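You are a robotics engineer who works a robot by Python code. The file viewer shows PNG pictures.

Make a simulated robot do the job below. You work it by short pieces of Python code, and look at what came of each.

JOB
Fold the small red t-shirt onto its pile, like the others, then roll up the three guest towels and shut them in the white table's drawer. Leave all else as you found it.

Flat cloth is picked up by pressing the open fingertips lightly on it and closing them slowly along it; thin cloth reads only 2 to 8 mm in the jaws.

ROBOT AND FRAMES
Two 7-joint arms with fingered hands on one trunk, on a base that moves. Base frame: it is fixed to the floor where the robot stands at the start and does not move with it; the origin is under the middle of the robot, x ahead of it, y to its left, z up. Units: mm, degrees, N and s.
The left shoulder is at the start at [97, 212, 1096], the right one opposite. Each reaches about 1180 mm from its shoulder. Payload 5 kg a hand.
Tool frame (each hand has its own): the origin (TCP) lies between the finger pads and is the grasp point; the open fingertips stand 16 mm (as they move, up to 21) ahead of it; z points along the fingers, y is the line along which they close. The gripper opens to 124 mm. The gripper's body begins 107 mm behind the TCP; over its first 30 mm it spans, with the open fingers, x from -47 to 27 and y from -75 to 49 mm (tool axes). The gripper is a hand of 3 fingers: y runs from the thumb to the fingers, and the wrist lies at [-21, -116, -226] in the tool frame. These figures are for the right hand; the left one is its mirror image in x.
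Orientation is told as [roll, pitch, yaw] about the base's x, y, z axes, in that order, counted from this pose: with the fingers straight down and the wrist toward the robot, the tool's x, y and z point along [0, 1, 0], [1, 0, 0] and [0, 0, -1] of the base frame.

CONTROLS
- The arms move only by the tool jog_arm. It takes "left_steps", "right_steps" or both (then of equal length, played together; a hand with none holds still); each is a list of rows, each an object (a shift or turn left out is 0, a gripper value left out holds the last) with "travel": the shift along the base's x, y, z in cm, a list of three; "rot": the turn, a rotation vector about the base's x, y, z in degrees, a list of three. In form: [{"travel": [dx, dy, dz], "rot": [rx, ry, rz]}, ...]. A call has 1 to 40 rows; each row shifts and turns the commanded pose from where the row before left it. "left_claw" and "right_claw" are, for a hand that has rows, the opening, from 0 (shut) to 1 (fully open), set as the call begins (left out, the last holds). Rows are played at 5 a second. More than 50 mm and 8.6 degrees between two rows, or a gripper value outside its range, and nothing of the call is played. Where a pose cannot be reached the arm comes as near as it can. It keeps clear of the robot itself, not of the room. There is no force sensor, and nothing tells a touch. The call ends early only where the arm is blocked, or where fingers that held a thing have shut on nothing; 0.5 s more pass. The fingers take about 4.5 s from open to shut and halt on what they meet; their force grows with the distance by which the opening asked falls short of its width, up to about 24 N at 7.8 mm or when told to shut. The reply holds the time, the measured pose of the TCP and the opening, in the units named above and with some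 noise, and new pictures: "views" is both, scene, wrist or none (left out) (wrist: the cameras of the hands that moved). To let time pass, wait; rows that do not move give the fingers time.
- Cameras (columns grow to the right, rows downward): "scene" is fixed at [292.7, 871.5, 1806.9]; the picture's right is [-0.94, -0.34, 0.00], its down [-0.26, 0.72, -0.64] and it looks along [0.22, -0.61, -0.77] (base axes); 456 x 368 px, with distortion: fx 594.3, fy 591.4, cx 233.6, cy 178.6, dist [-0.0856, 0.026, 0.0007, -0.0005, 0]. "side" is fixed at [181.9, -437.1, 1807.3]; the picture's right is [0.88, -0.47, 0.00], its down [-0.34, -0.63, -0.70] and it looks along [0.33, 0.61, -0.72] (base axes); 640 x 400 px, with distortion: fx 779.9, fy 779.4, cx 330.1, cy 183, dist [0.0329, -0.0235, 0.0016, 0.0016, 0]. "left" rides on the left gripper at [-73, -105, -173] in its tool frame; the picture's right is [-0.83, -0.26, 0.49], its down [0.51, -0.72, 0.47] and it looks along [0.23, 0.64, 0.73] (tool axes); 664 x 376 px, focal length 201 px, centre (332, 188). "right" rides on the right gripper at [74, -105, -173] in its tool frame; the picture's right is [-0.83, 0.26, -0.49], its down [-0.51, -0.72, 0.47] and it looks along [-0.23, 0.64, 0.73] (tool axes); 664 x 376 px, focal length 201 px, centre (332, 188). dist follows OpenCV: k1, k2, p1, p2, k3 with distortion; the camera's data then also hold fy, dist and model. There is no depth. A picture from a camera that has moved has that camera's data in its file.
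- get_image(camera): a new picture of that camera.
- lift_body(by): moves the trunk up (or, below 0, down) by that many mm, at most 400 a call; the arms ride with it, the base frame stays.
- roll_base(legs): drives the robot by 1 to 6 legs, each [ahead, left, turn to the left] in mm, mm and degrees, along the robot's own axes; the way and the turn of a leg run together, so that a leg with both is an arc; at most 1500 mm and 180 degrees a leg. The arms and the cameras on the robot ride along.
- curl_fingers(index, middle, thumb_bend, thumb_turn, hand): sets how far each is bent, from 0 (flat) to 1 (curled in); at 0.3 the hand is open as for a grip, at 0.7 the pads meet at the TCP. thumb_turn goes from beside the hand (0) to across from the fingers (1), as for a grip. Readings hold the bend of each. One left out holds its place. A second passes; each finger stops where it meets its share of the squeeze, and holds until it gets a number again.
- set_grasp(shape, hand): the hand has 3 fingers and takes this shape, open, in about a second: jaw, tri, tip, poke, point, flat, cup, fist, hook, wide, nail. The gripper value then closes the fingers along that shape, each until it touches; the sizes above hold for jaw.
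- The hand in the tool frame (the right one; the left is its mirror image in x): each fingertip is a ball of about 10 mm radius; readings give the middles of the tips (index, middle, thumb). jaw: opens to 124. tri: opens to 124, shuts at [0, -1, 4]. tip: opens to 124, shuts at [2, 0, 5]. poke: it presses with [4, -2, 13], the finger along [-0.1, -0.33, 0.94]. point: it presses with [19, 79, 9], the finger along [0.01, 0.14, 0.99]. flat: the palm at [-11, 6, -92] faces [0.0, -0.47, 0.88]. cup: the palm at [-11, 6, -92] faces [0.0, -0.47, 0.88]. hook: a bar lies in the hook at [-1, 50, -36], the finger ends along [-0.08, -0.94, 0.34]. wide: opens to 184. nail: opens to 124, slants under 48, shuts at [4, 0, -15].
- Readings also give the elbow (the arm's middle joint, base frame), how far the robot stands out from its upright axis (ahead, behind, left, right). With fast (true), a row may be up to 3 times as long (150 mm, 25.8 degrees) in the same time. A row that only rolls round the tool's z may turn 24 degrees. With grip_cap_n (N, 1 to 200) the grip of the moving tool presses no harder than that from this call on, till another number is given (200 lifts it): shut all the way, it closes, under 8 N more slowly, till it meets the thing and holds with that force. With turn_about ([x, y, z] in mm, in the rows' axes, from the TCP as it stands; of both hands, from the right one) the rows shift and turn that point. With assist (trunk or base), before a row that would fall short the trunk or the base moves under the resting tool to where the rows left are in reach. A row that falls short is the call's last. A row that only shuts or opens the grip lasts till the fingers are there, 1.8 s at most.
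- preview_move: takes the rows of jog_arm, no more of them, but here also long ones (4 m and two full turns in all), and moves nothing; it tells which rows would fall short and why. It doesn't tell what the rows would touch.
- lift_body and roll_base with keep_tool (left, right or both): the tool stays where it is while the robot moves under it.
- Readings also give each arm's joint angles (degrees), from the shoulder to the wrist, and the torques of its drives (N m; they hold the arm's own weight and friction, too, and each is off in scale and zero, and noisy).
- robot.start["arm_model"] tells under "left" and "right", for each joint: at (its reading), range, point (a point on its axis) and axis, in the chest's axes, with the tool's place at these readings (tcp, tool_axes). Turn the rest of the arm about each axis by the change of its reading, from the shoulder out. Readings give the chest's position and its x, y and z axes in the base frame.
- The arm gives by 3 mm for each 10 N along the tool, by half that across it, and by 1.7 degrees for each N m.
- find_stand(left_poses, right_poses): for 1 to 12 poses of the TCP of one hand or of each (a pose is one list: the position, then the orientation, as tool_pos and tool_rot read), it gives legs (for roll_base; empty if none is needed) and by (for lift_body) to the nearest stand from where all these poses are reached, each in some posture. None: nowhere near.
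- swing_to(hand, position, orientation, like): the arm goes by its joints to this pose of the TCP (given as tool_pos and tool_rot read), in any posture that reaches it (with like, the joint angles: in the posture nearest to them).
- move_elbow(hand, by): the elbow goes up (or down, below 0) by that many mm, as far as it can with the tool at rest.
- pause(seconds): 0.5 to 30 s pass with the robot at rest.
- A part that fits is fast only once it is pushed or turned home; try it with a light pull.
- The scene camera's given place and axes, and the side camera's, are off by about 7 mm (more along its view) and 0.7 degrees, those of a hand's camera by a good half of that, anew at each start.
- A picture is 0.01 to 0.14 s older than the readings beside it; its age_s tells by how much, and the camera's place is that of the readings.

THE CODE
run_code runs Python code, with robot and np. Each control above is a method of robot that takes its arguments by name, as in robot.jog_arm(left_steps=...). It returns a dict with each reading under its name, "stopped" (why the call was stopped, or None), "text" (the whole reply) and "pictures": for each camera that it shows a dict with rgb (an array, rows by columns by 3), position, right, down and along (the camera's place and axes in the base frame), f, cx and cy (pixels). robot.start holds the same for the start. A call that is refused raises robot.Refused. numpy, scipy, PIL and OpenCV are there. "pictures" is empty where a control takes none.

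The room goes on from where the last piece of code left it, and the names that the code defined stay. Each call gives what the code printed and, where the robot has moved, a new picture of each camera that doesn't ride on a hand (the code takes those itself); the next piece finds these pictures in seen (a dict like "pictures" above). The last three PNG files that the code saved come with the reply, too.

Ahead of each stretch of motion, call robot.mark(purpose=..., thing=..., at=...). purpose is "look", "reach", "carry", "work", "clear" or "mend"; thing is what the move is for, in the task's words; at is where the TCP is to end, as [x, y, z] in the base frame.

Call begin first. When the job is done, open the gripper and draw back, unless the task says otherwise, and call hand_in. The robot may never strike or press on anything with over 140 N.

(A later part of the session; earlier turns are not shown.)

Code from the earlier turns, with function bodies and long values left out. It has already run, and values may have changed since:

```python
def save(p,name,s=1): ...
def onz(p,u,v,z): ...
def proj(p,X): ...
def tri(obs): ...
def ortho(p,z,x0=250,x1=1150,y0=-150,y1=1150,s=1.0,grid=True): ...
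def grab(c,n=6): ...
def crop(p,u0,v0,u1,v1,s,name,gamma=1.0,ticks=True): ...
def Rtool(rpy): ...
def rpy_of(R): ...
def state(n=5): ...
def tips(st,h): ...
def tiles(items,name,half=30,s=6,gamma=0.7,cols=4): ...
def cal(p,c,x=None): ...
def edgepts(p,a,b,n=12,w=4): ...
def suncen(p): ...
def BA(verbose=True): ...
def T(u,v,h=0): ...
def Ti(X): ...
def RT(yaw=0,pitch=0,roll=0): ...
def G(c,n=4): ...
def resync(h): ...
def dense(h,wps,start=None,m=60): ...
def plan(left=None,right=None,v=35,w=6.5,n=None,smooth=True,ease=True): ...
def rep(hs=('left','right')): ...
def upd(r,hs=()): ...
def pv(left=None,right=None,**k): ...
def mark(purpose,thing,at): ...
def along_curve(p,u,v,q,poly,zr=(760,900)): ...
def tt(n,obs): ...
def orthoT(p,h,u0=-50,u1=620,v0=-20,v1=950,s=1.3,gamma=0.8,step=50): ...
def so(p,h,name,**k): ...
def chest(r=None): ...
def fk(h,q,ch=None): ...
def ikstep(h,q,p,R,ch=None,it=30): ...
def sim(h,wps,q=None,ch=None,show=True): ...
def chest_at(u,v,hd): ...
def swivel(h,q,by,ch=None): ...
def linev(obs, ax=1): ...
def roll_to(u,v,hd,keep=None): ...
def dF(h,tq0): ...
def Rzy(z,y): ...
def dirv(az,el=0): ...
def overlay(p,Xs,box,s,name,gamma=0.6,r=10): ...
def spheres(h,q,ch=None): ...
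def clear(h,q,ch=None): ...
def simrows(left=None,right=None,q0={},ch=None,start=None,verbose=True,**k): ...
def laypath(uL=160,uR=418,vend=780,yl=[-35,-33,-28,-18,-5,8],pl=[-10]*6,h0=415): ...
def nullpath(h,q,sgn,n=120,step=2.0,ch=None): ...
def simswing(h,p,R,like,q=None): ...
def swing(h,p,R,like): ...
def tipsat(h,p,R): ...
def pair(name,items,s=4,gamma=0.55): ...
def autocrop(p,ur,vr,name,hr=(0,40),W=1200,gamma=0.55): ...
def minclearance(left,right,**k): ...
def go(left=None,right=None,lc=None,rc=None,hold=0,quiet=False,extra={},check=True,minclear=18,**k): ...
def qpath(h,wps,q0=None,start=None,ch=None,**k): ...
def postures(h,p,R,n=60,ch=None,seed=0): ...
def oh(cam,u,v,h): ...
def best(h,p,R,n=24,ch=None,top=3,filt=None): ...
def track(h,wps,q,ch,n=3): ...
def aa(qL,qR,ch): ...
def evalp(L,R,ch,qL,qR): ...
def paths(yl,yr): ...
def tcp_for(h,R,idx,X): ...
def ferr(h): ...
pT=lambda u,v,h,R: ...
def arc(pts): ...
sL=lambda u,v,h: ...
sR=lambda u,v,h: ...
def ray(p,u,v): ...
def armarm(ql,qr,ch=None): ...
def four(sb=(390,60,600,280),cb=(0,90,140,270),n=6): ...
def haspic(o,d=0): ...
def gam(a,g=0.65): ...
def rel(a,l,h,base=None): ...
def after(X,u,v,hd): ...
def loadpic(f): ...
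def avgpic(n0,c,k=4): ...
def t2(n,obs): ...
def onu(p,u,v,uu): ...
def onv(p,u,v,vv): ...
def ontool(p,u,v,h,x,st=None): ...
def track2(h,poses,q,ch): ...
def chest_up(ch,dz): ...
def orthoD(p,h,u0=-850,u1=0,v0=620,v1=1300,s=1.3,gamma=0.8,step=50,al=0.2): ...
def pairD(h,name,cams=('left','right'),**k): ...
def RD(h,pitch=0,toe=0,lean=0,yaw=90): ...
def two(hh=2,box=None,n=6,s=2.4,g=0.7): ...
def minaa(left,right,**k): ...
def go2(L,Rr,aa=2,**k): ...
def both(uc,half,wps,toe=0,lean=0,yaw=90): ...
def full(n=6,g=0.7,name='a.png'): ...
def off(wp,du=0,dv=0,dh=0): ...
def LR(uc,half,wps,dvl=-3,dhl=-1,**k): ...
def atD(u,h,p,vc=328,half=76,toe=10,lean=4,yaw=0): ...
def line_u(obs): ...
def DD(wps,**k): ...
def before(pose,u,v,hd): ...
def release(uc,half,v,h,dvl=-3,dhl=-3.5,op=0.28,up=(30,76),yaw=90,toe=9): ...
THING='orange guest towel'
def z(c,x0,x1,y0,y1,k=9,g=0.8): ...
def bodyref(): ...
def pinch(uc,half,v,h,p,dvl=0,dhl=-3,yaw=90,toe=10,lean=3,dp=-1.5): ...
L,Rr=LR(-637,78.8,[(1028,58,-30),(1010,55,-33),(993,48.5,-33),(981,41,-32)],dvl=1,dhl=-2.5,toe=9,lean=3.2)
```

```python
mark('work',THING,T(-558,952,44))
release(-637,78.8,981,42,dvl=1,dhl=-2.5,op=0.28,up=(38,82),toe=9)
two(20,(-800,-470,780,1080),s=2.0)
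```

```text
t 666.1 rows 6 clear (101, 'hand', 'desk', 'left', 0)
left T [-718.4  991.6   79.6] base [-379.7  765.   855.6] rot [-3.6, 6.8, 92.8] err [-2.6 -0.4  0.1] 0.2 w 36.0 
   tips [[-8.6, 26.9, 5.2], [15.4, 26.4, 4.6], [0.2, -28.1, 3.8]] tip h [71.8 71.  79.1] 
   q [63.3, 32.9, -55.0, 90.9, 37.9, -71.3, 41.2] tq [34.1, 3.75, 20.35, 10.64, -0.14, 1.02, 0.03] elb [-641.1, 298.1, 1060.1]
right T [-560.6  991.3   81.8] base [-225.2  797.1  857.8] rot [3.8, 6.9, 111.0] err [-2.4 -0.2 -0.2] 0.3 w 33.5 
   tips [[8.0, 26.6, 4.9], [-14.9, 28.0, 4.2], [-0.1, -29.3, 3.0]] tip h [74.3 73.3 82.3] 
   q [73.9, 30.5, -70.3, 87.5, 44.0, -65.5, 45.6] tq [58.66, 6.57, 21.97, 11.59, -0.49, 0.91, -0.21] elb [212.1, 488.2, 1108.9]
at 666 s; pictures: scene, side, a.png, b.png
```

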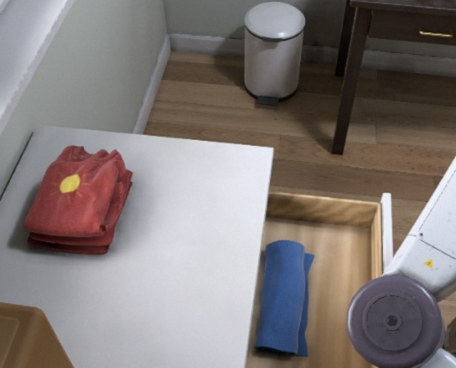

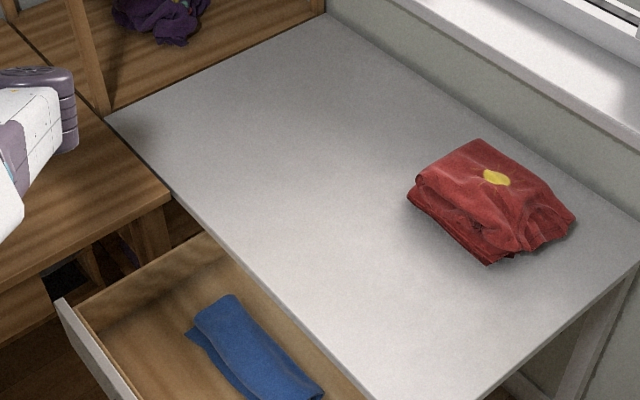

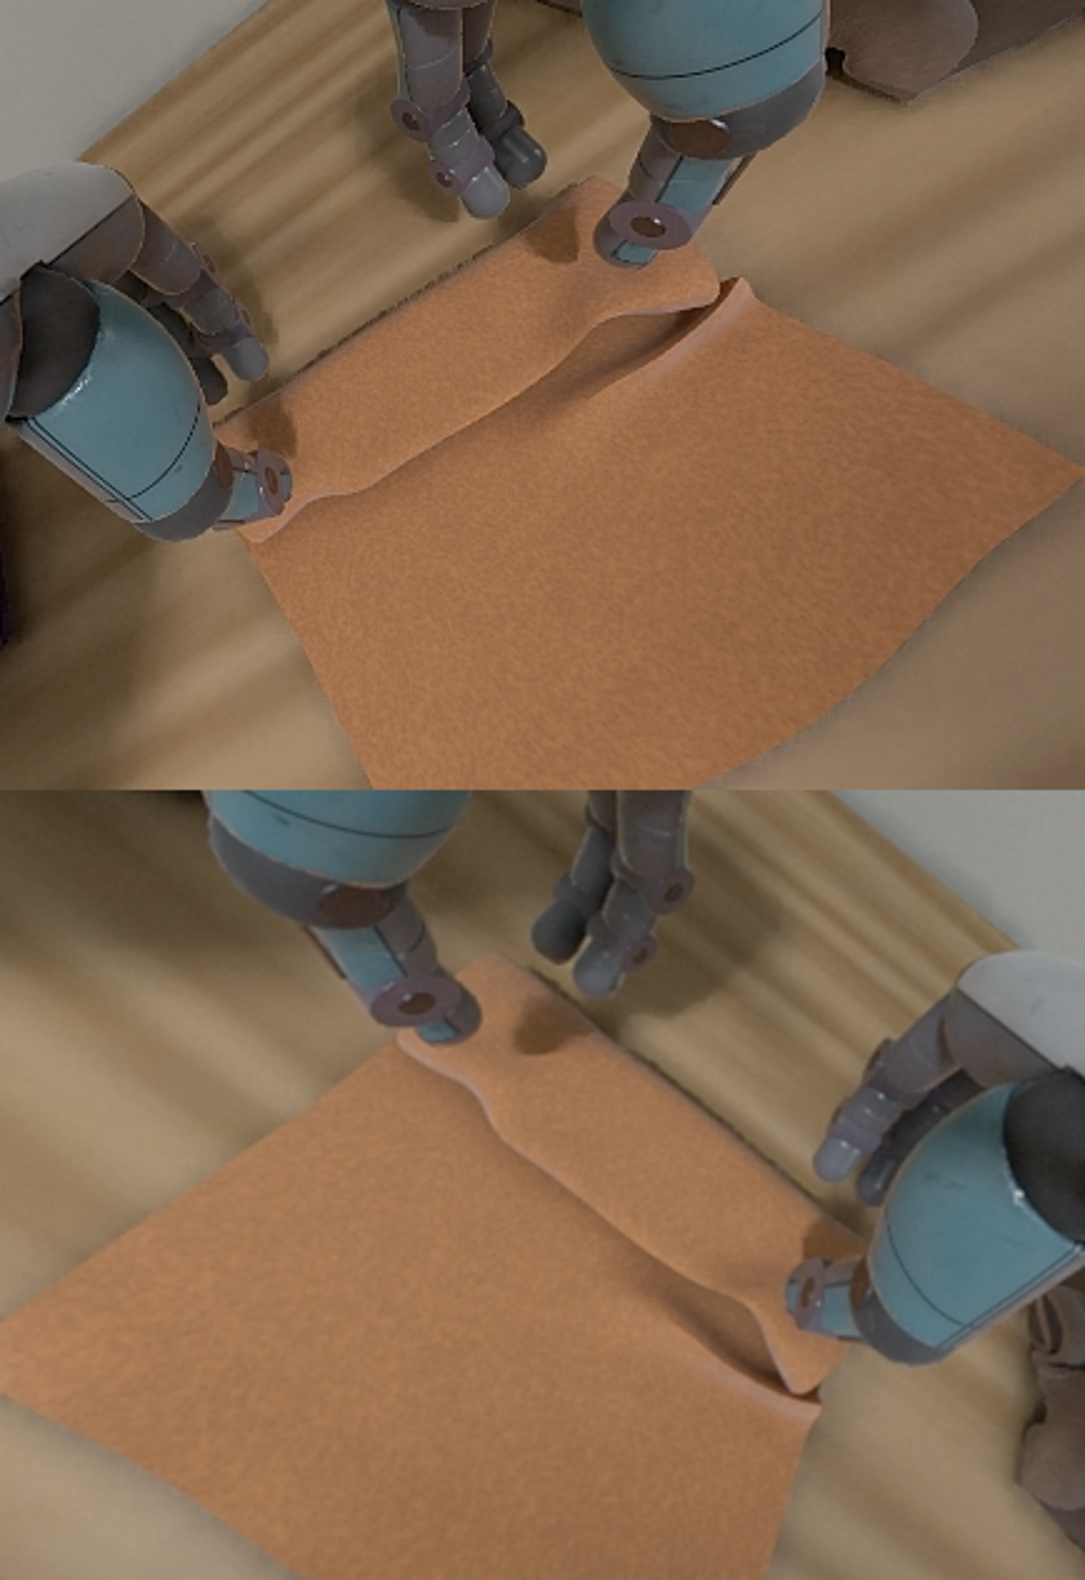

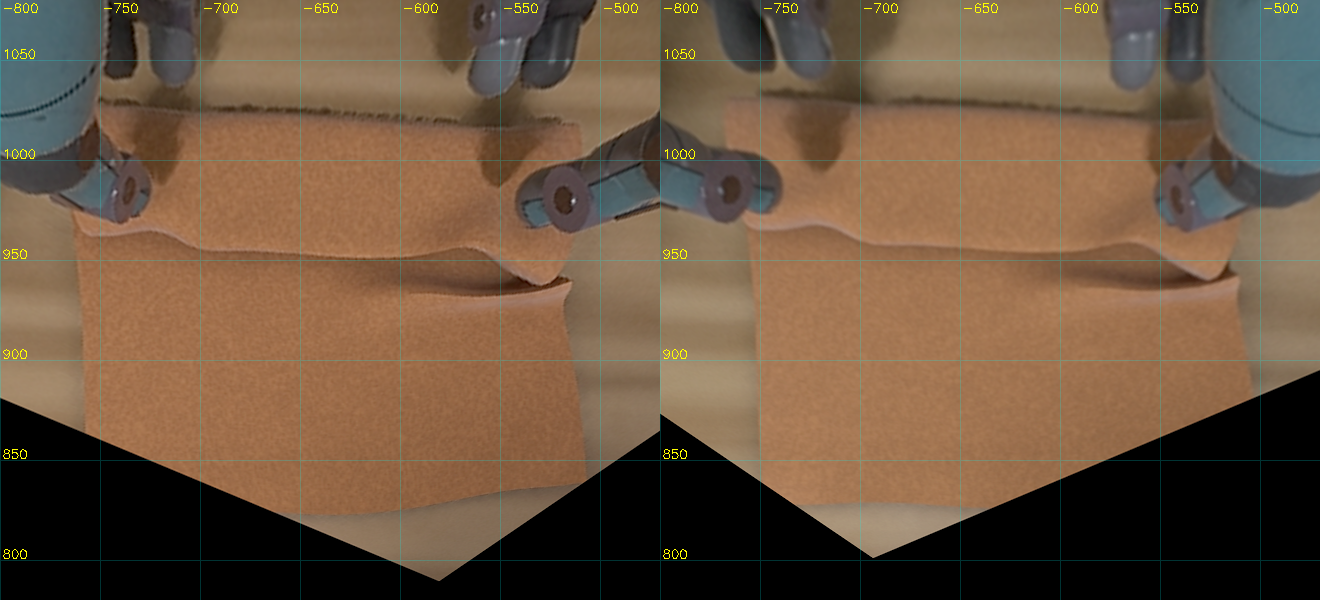

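```python
L,Rr=LR(-636,78.5,[(1005,66,9),(1008,46,9.5),(1008,24.3,9)],dvl=0,dhl=-3,toe=10,lean=3,yaw=88)
mark('reach',THING,Rr[-1][0])
go2(L,Rr,aa=-10,v=17)
two(14,(-800,-470,880,1080),s=2.0)
```

```text
t 667.9 rows 6 clear (68, 'hand', 'desk', 'left', 5)
left T [-717.2 1010.9   23.3] base [-382.4  784.1  799.3] rot [-3.0, 9.2, 89.8] err [-2.7 -0.4  2. ] 0.2 w 36.3 
   tips [[-8.6, 26.9, 5.2], [15.4, 26.4, 4.6], [0.2, -28.1, 3.8]] tip h [14.3 13.7 24. ] 
   q [63.1, 29.3, -56.2, 81.0, 39.6, -66.3, 34.0] tq [33.29, 3.06, 17.46, 10.63, -0.15, 0.71, 0.16] elb [-616.2, 311.2, 1048.9]
right T [-560.2 1005.1   25.8] base [-227.6  810.7  801.8] rot [3.3, 9.4, 109.9] err [-2.6 -0.7  1.5] 0.5 w 33.8 
   tips [[8.0, 26.6, 4.9], [-14.9, 28.0, 4.2], [-0.1, -29.3, 3.0]] tip h [17.1 16.2 27.6] 
   q [72.5, 27.0, -71.7, 78.9, 44.1, -62.3, 43.5] tq [57.79, 5.98, 18.96, 9.59, -0.32, 0.65, -0.31] elb [184.1, 487.9, 1094.1]
at 668 s; pictures: scene, side, a.png, b.png
```

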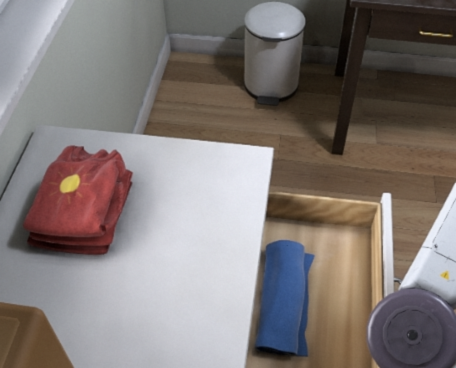

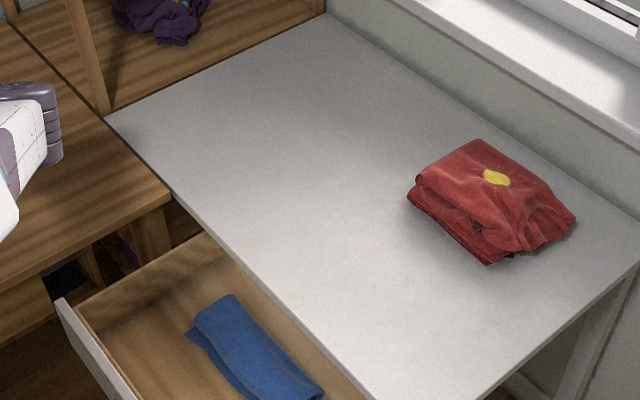

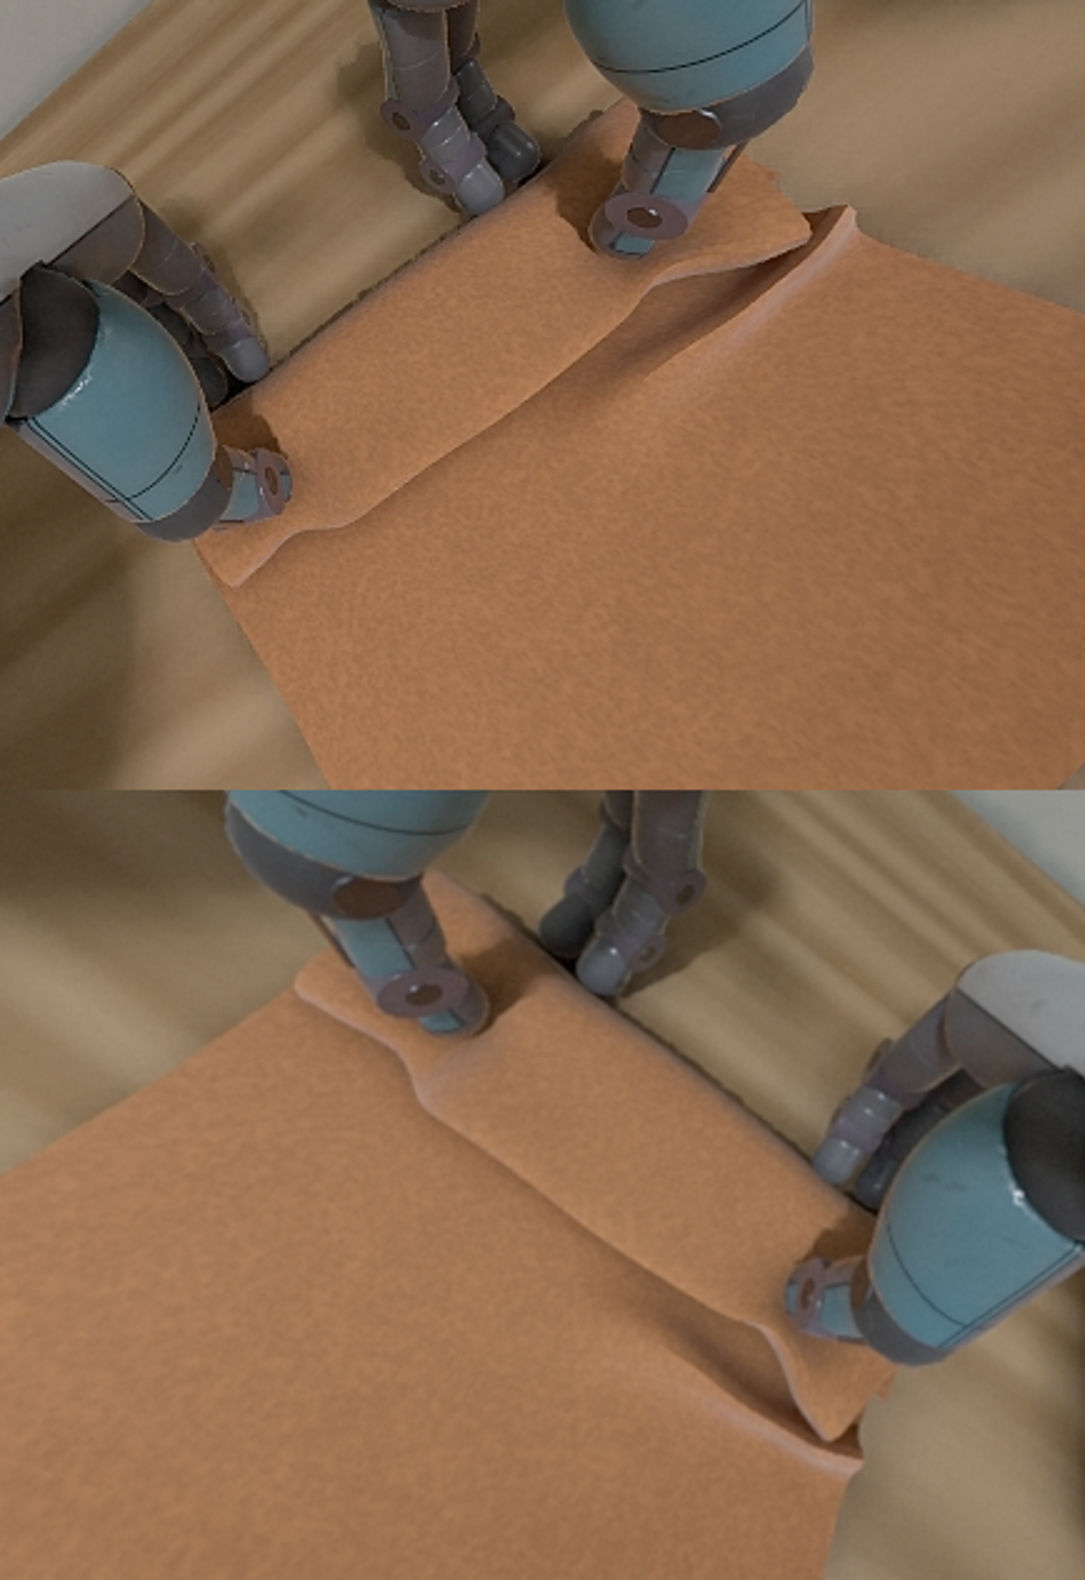

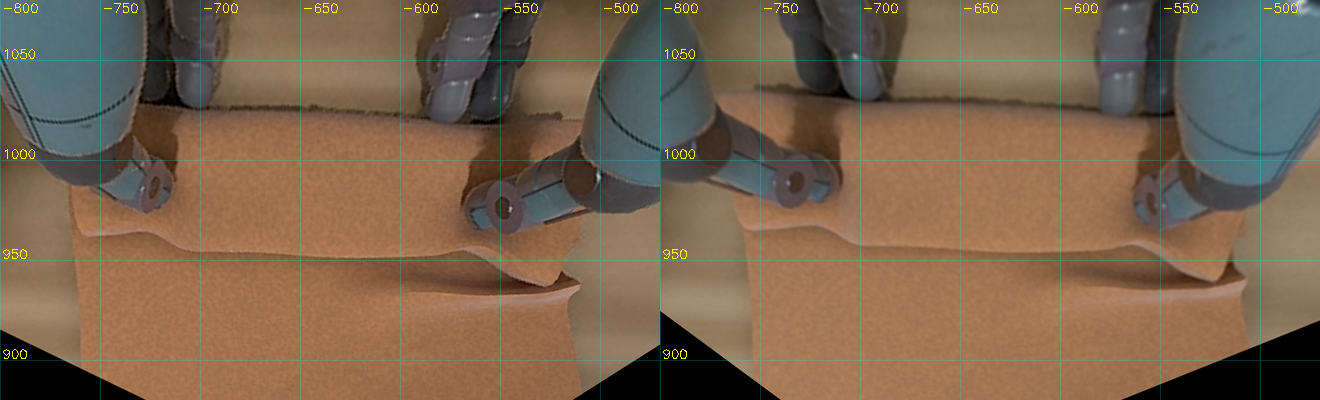

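```python
pinch(-636,78.5,1008,24,9,yaw=88,dhl=-3,dp=-3.5)
L,Rr=LR(-636,78.8,[(1002,48,-3),(1002,96,-15)],dvl=0,dhl=-2.5,toe=9,lean=3.2,yaw=90)
mark('work',THING,T(-558,935,43))
go2(L,Rr,aa=-10,v=16)
two(8,(-800,-470,820,1140),s=2.0)
```

```text
t 670.0 rows 8 clear (69, 'hand', 'desk', 'left', 0)
left T [-715.9 1002.5   24. ] base [-379.5  776.2  800. ] rot [-3.5, 5.6, 89.7] err [-1.4 -0.5  3.3] 0.5 w 3.1 
   tips [[-6.9, 3.5, 4.8], [14.3, 2.6, 5.7], [0.3, -20.8, 2.9]] tip h [19.3 17.2 23.1] 
   q [60.9, 31.0, -55.7, 84.8, 36.6, -63.8, 36.3] tq [29.62, 6.82, 16.71, 7.39, -0.59, -0.1, -0.11] elb [-625.9, 294.1, 1040.8]
right T [-561.   996.8   26.8] base [-226.7  802.4  802.8] rot [3.4, 5.9, 110.1] err [-3.3 -1.1  3.1] 0.6 w 0.0 
   tips [[8.2, 1.5, 4.1], [-15.2, 3.2, 5.2], [1.3, -22.3, 4.5]] tip h [23.1 20.4 24.7] 
   q [70.9, 28.7, -71.5, 82.8, 39.9, -60.7, 46.4] tq [52.61, 9.09, 17.27, 8.29, -0.6, 0.2, -0.31] elb [199.0, 479.1, 1086.9]
t 672.2 rows 7 clear (77, 'hand', 'desk', 'left', 0)
left T [-717.7 1002.8   94.2] base [-381.3  776.1  870.2] rot [-3.3, -15.0, 93.0] err [-3.   0.2  0.7] 0.2 w 0.0 
   tips [[-9.0, 2.5, 5.4], [15.4, 0.5, 3.7], [-1.3, -19.3, 3.0]] tip h [90.1 89.9 86.4] 
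   q [54.9, 36.6, -52.8, 100.4, 15.6, -56.8, 51.3] tq [29.68, 6.56, 20.84, 11.52, -0.62, 0.88, 0.09] elb [-660.0, 242.1, 1029.0]
right T [-559.9 1002.4   96.1] base [-226.8  808.1  872.1] rot [3.5, -14.7, 110.6] err [-2.8 -0.2  0.1] 0.4 w 0.0 
   tips [[10.6, 1.6, 4.4], [-14.1, 3.0, 6.1], [1.1, -20.5, 4.2]] tip h [92.9 90.1 86.9] 
   q [66.3, 35.1, -68.0, 97.3, 18.2, -53.8, 58.3] tq [51.66, 10.26, 21.37, 11.42, -0.91, 0.69, -0.37] elb [252.8, 448.1, 1075.2]
at 672 s; pictures: scene, side, a.png, b.png
```

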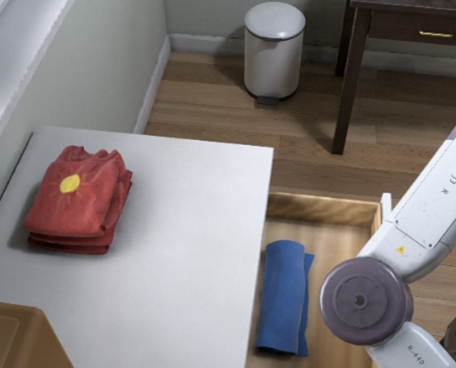

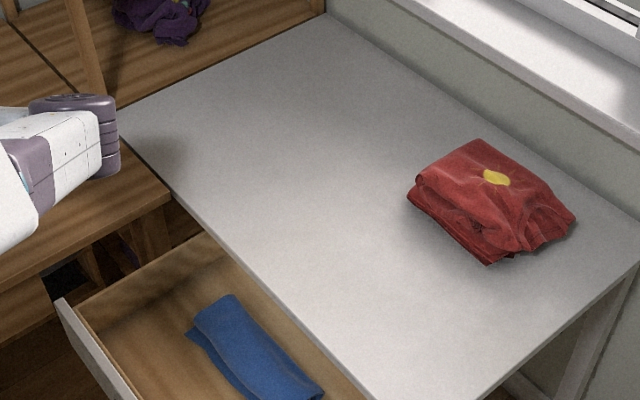

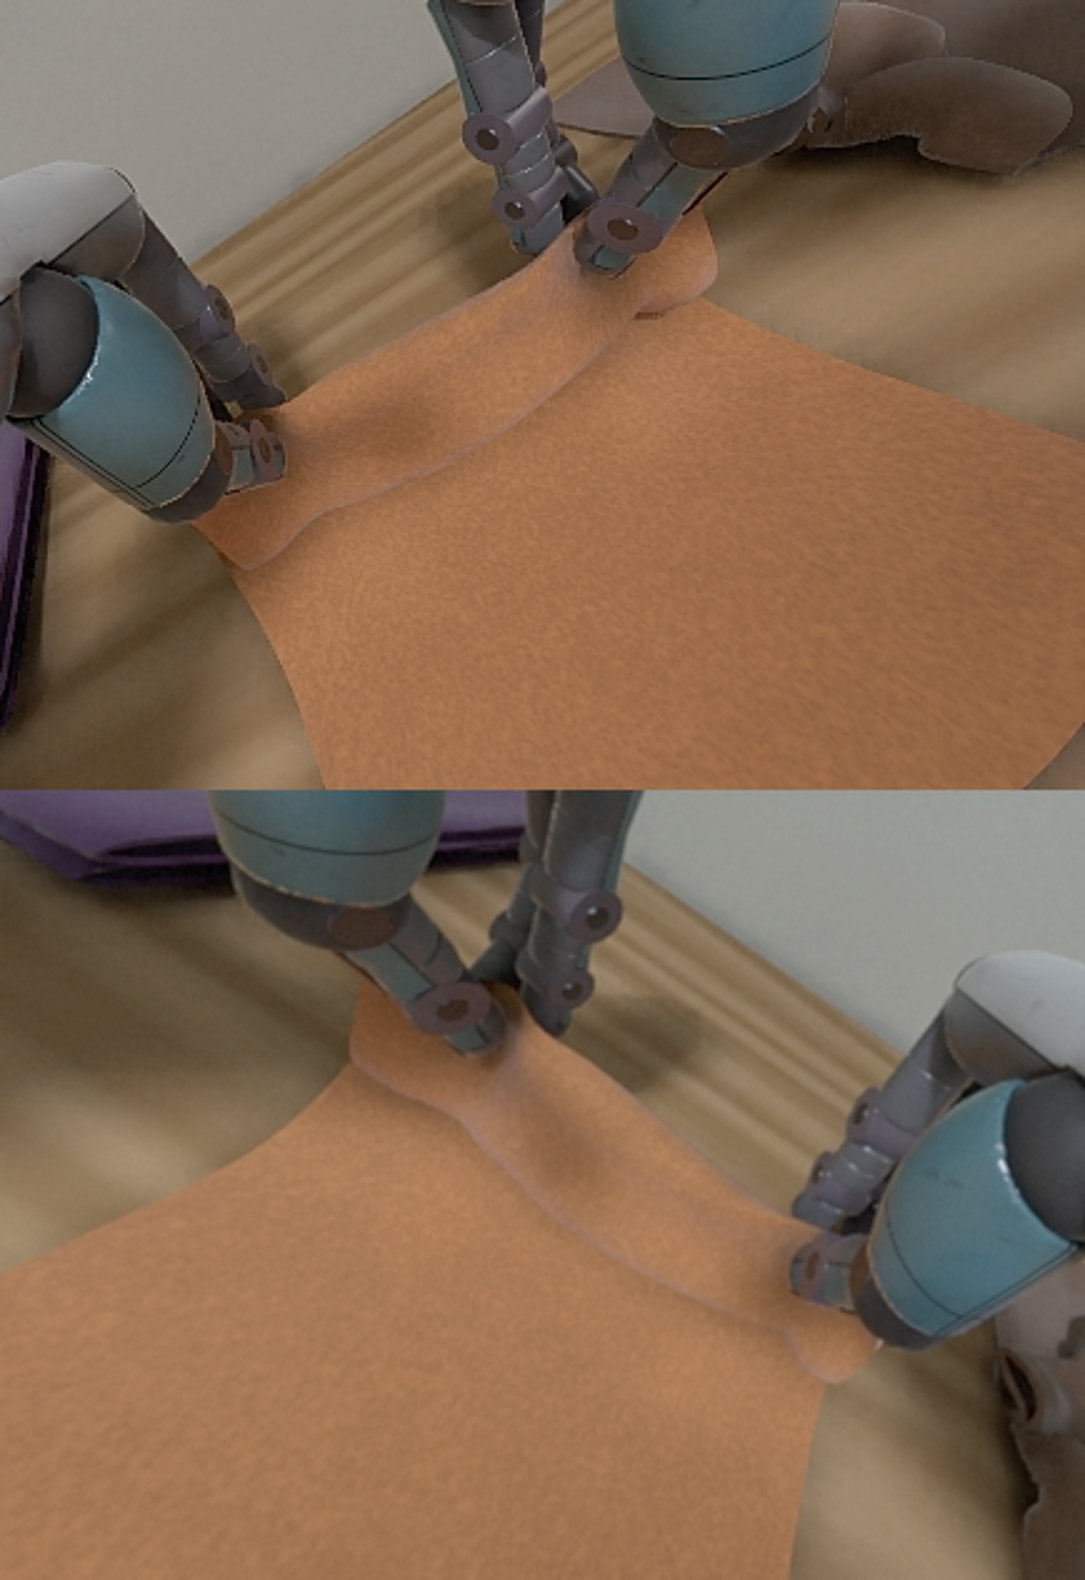

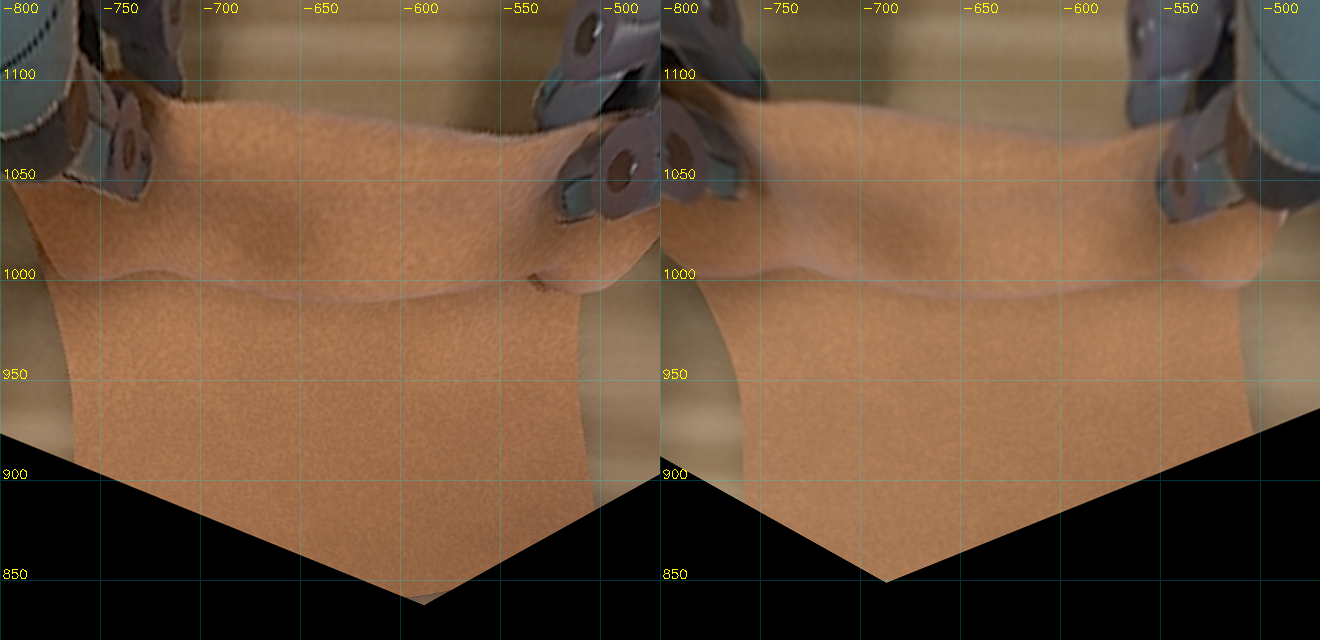

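```python
L,Rr=LR(-636,78.8,[(999,70,-26),(977,65,-32),(952,56,-33),(933,43,-32)],dvl=0,dhl=-2.5,toe=9,lean=3.2)
mark('work',THING,Rr[-1][0])
go2(L,Rr,aa=-10,v=13)
two(10,(-800,-470,830,1060),s=2.0)
```

```text
t 674.7 rows 10 clear (71, 'fore', 'towels', 'right', 9)
left T [-717.2  933.6   41.1] base [-366.6  708.5  817.1] rot [-3.4, -32.4, 93.1] err [-2.5  0.1  0.6] 0.5 w 0.0 
   tips [[-9.0, 2.5, 5.4], [15.3, 1.0, 4.8], [-1.0, -18.0, 2.8]] tip h [38.3 36.8 29.1] 
   q [34.4, 36.3, -46.0, 106.6, -19.1, -43.0, 66.2] tq [21.94, 8.02, 15.68, 15.55, -0.61, 0.52, 0.09] elb [-640.0, 123.9, 958.0]
right T [-559.8  933.1   43.2] base [-212.4  740.3  819.2] rot [3.2, -32.2, 110.8] err [-2.5 -0.4  0.2] 0.2 w 0.0 
   tips [[9.9, 1.8, 4.5], [-18.3, 2.1, 4.4], [1.5, -19.5, 4.0]] tip h [40.8 39.7 29.5] 
   q [46.8, 37.4, -62.1, 104.4, -19.5, -44.6, 75.1] tq [37.18, 14.05, 16.27, 14.78, -0.77, 0.14, -0.36] elb [287.1, 345.0, 995.1]
at 675 s; pictures: scene, side, a.png, b.png
```

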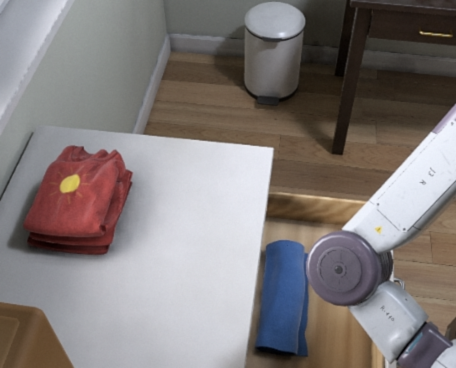

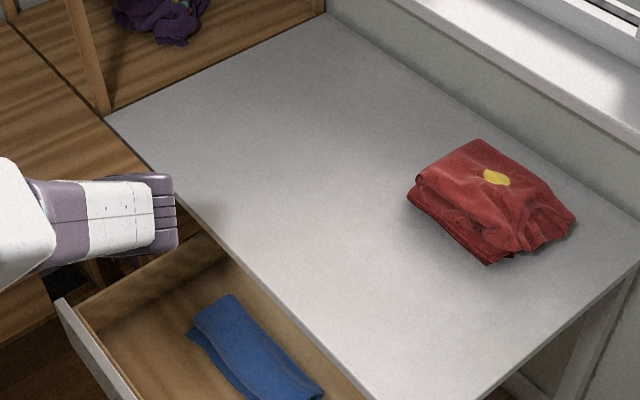

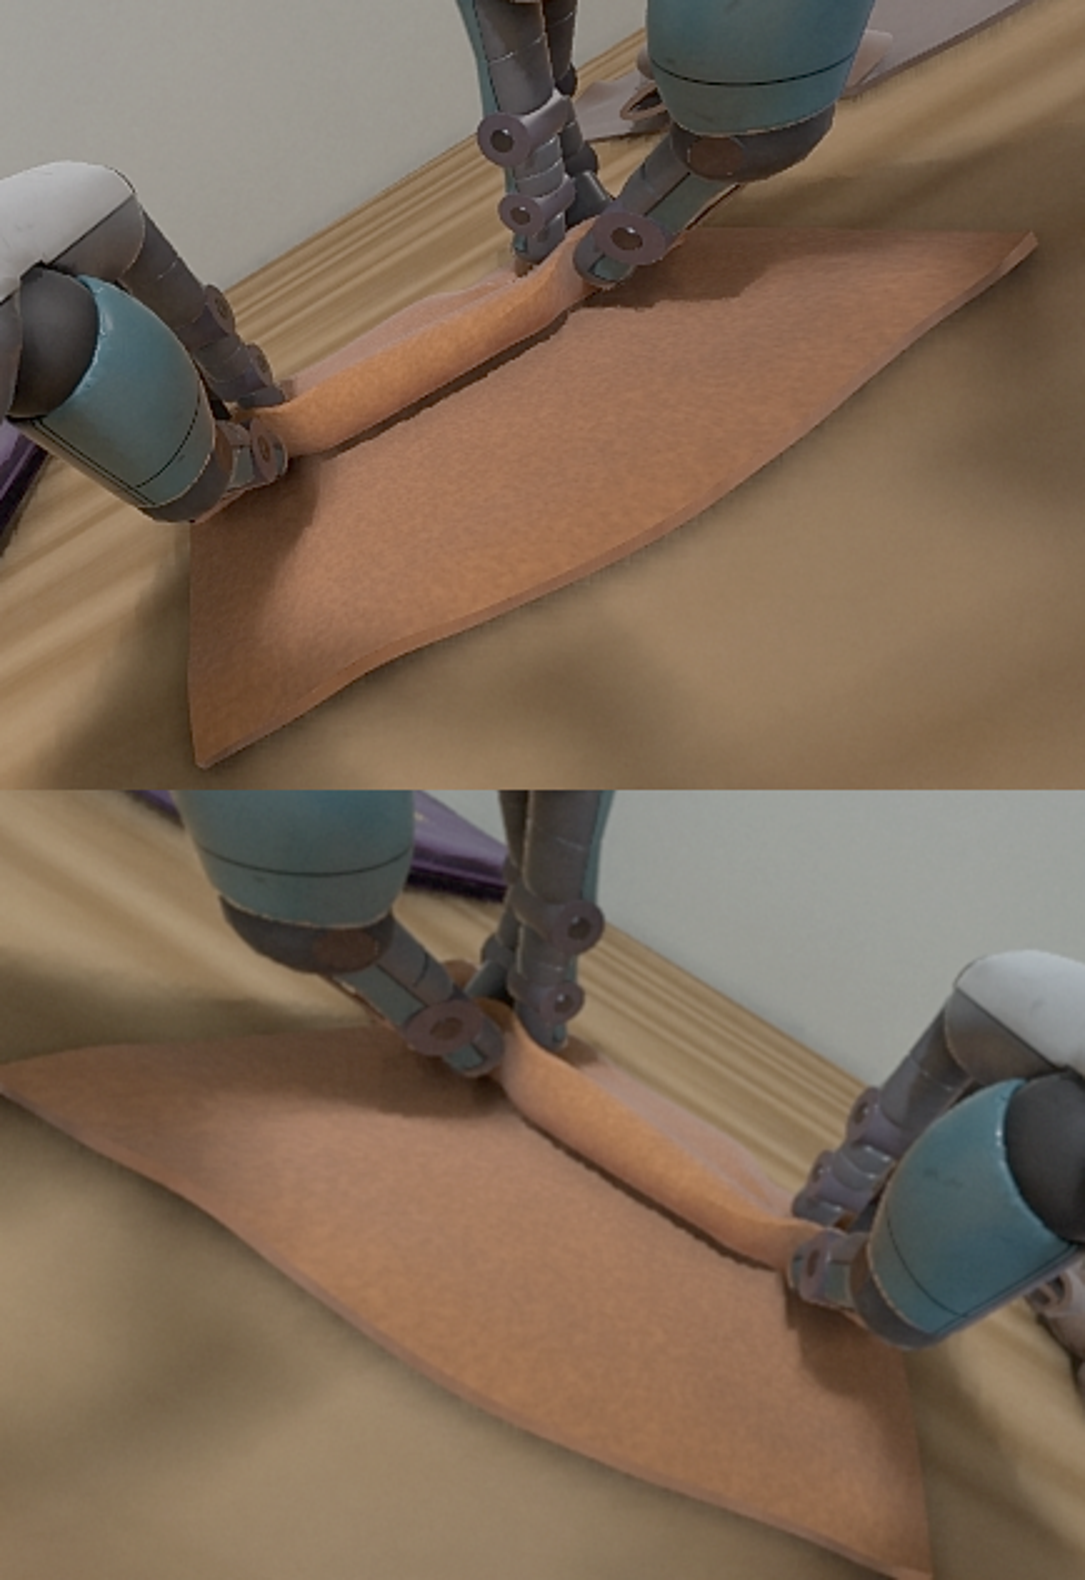

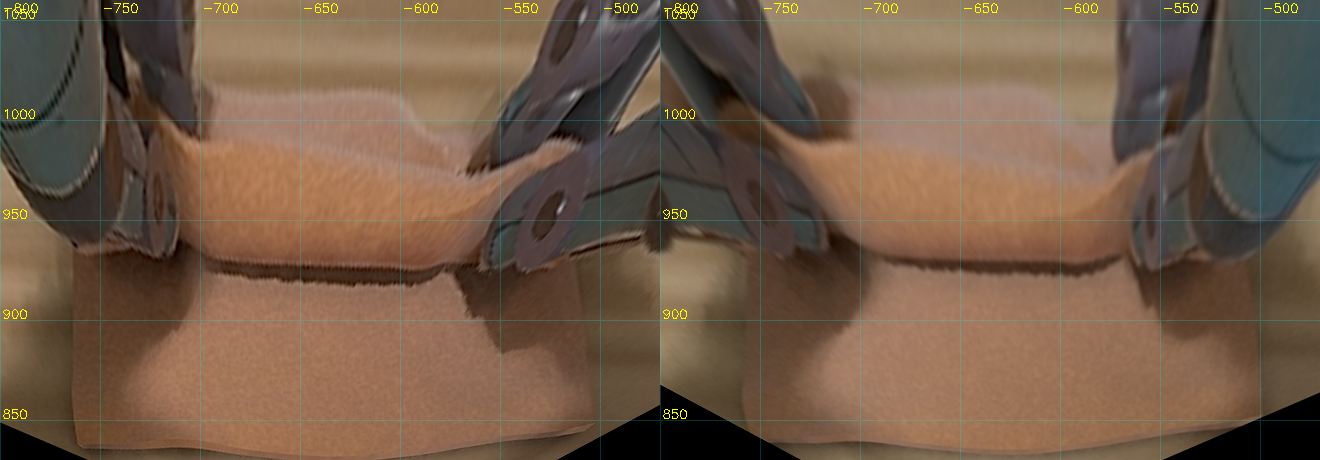

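```python
mark('work',THING,T(-558,900,46))
release(-636,78.8,929,43,dvl=0,dhl=-2.5,op=0.3,up=(42,86),toe=9)
two(20,(-800,-470,790,1040),s=2.0)
```

```text
t 678.1 rows 6 clear (102, 'hand', 'desk', 'left', 0)
left T [-717.7  943.    84.1] base [-369.   717.6  860.1] rot [-3.8, 7.1, 92.9] err [-2.8 -0.6  0.6] 0.3 w 36.3 
   tips [[-8.9, 27.9, 4.5], [15.5, 29.4, 5.2], [0.4, -30.2, 3.8]] tip h [76.8 74.3 84. ] 
   q [58.2, 34.7, -51.7, 99.2, 35.3, -75.4, 43.5] tq [30.96, 5.35, 19.81, 11.85, -0.23, 0.95, 0.08] elb [-650.0, 267.1, 1041.2]
right T [-560.7  943.6   86. ] base [-215.5  750.4  862. ] rot [3.8, 6.9, 111.1] err [-3.6 -0.1  0. ] 0.4 w 38.4 
   tips [[8.5, 29.6, 4.5], [-16.0, 28.2, 4.9], [-0.3, -30.3, 4.0]] tip h [78.5 76.7 85.7] 
   q [70.1, 33.5, -68.0, 96.1, 40.9, -69.2, 48.7] tq [54.57, 8.71, 21.22, 11.65, -0.47, 0.86, -0.17] elb [238.0, 467.1, 1094.0]
at 678 s; pictures: scene, side, a.png, b.png
```

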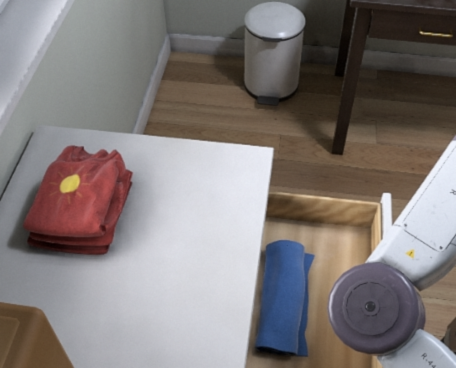

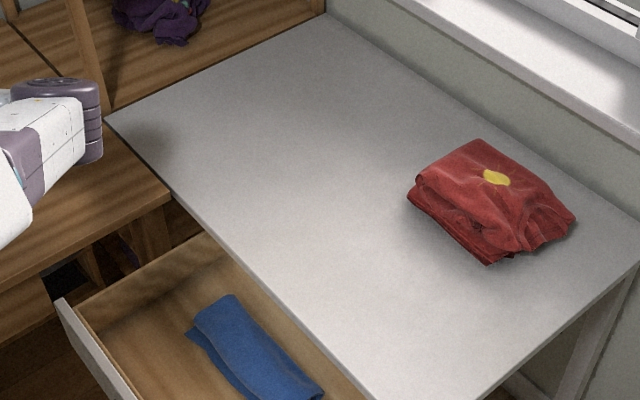

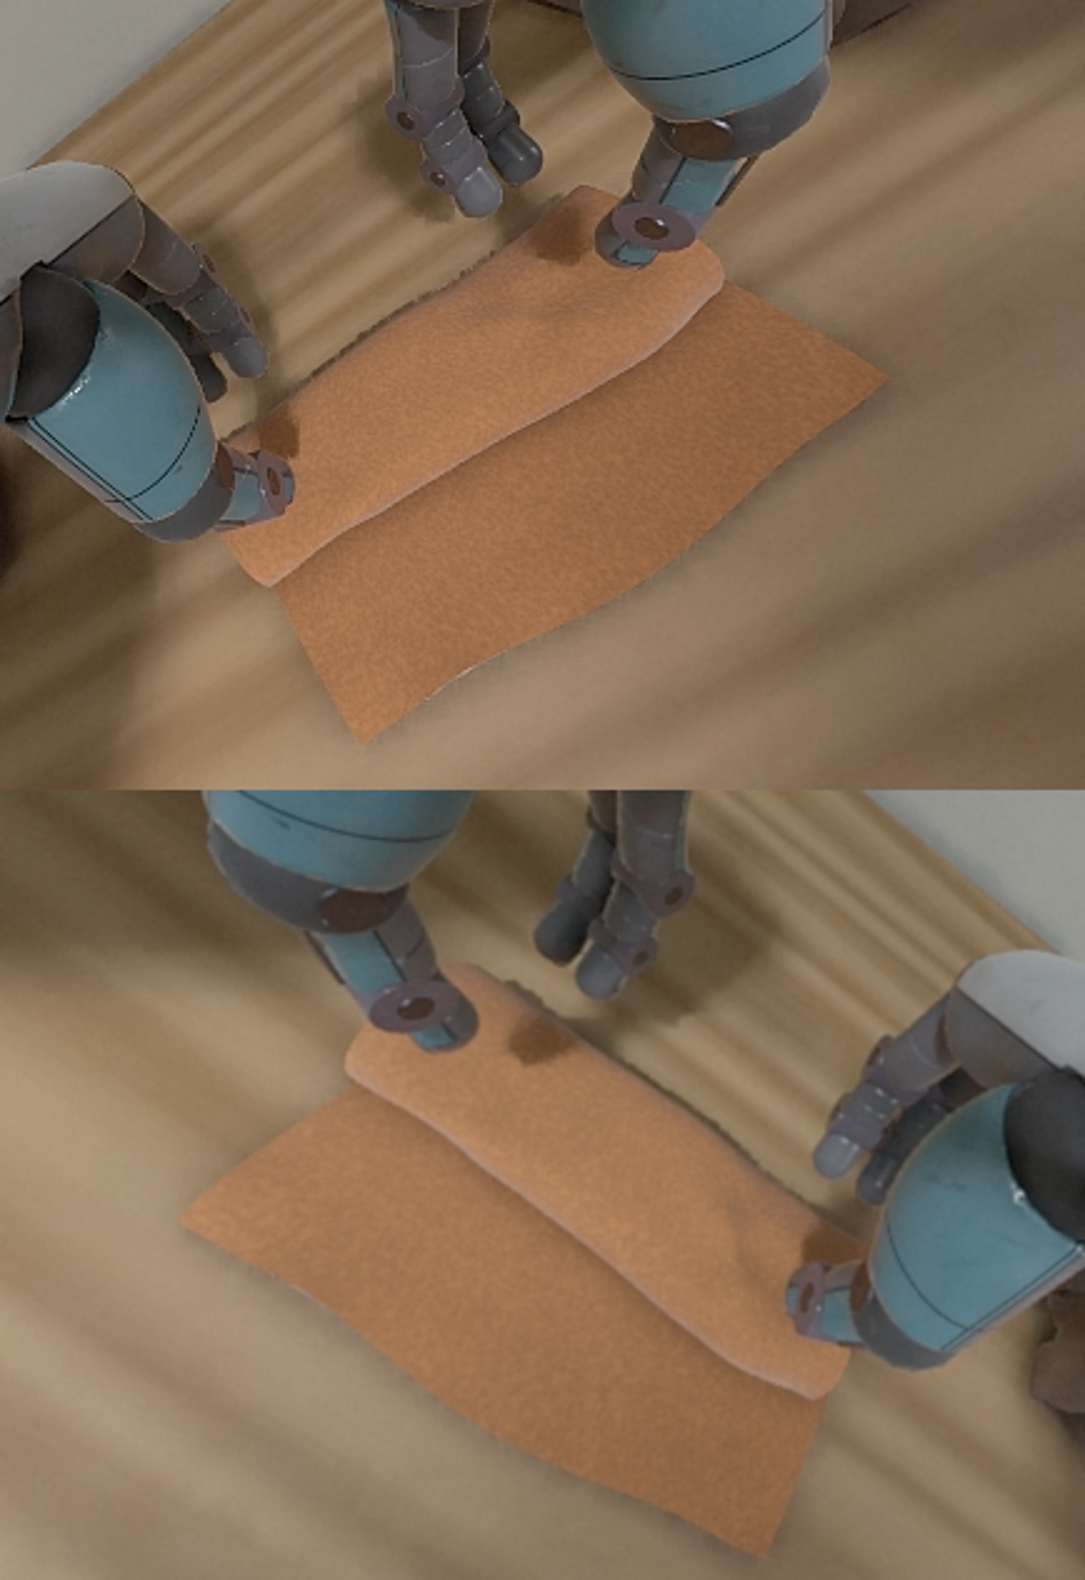

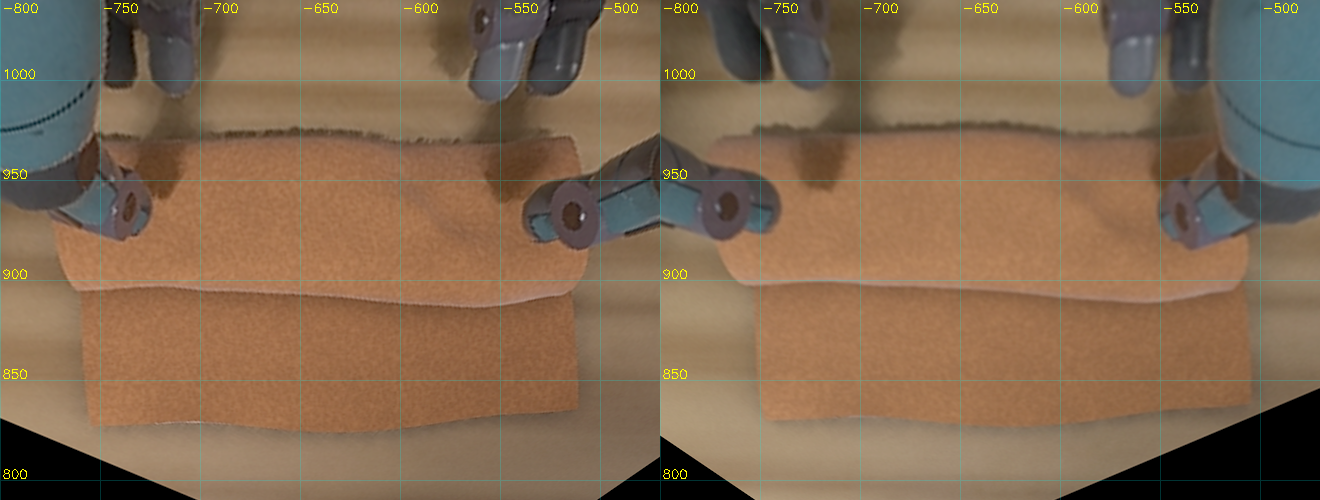

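```python
L,Rr=LR(-636,78.5,[(953,66,10),(955,46,11.5),(955,25.5,11)],dvl=-1.5,dhl=-3,toe=10,lean=3,yaw=90)
mark('reach',THING,Rr[-1][0])
go2(L,Rr,aa=-10,v=17)
two(16,(-800,-470,810,1030),s=2.0)
```

```text
t 679.8 rows 6 clear (68, 'hand', 'desk', 'left', 5)
left T [-716.7  953.9   24.3] base [-370.3  728.4  800.3] rot [-3.2, 11.1, 91.8] err [-2.3 -0.1  1.8] 0.2 w 36.6 
   tips [[-8.9, 27.9, 4.5], [15.5, 29.4, 5.2], [0.5, -29.3, 3.6]] tip h [15.  12.7 26.4] 
   q [58.2, 31.8, -54.0, 90.4, 36.8, -72.0, 39.5] tq [29.95, 3.62, 16.39, 10.68, 0.08, 0.59, 0.01] elb [-630.0, 278.1, 1032.1]
right T [-560.2  955.3   27. ] base [-217.4  761.9  803. ] rot [3.0, 11.3, 111.8] err [-2.7 -0.3  1.5] 0.3 w 38.8 
   tips [[8.5, 29.6, 4.5], [-16.0, 28.2, 4.9], [-0.3, -30.3, 4.0]] tip h [17.2 15.9 29. ] 
   q [69.4, 29.9, -70.0, 86.8, 43.1, -66.6, 44.0] tq [51.85, 8.03, 18.44, 9.77, -0.28, 0.62, -0.24] elb [210.1, 471.1, 1082.0]
at 680 s; pictures: scene, side, a.png, b.png
```

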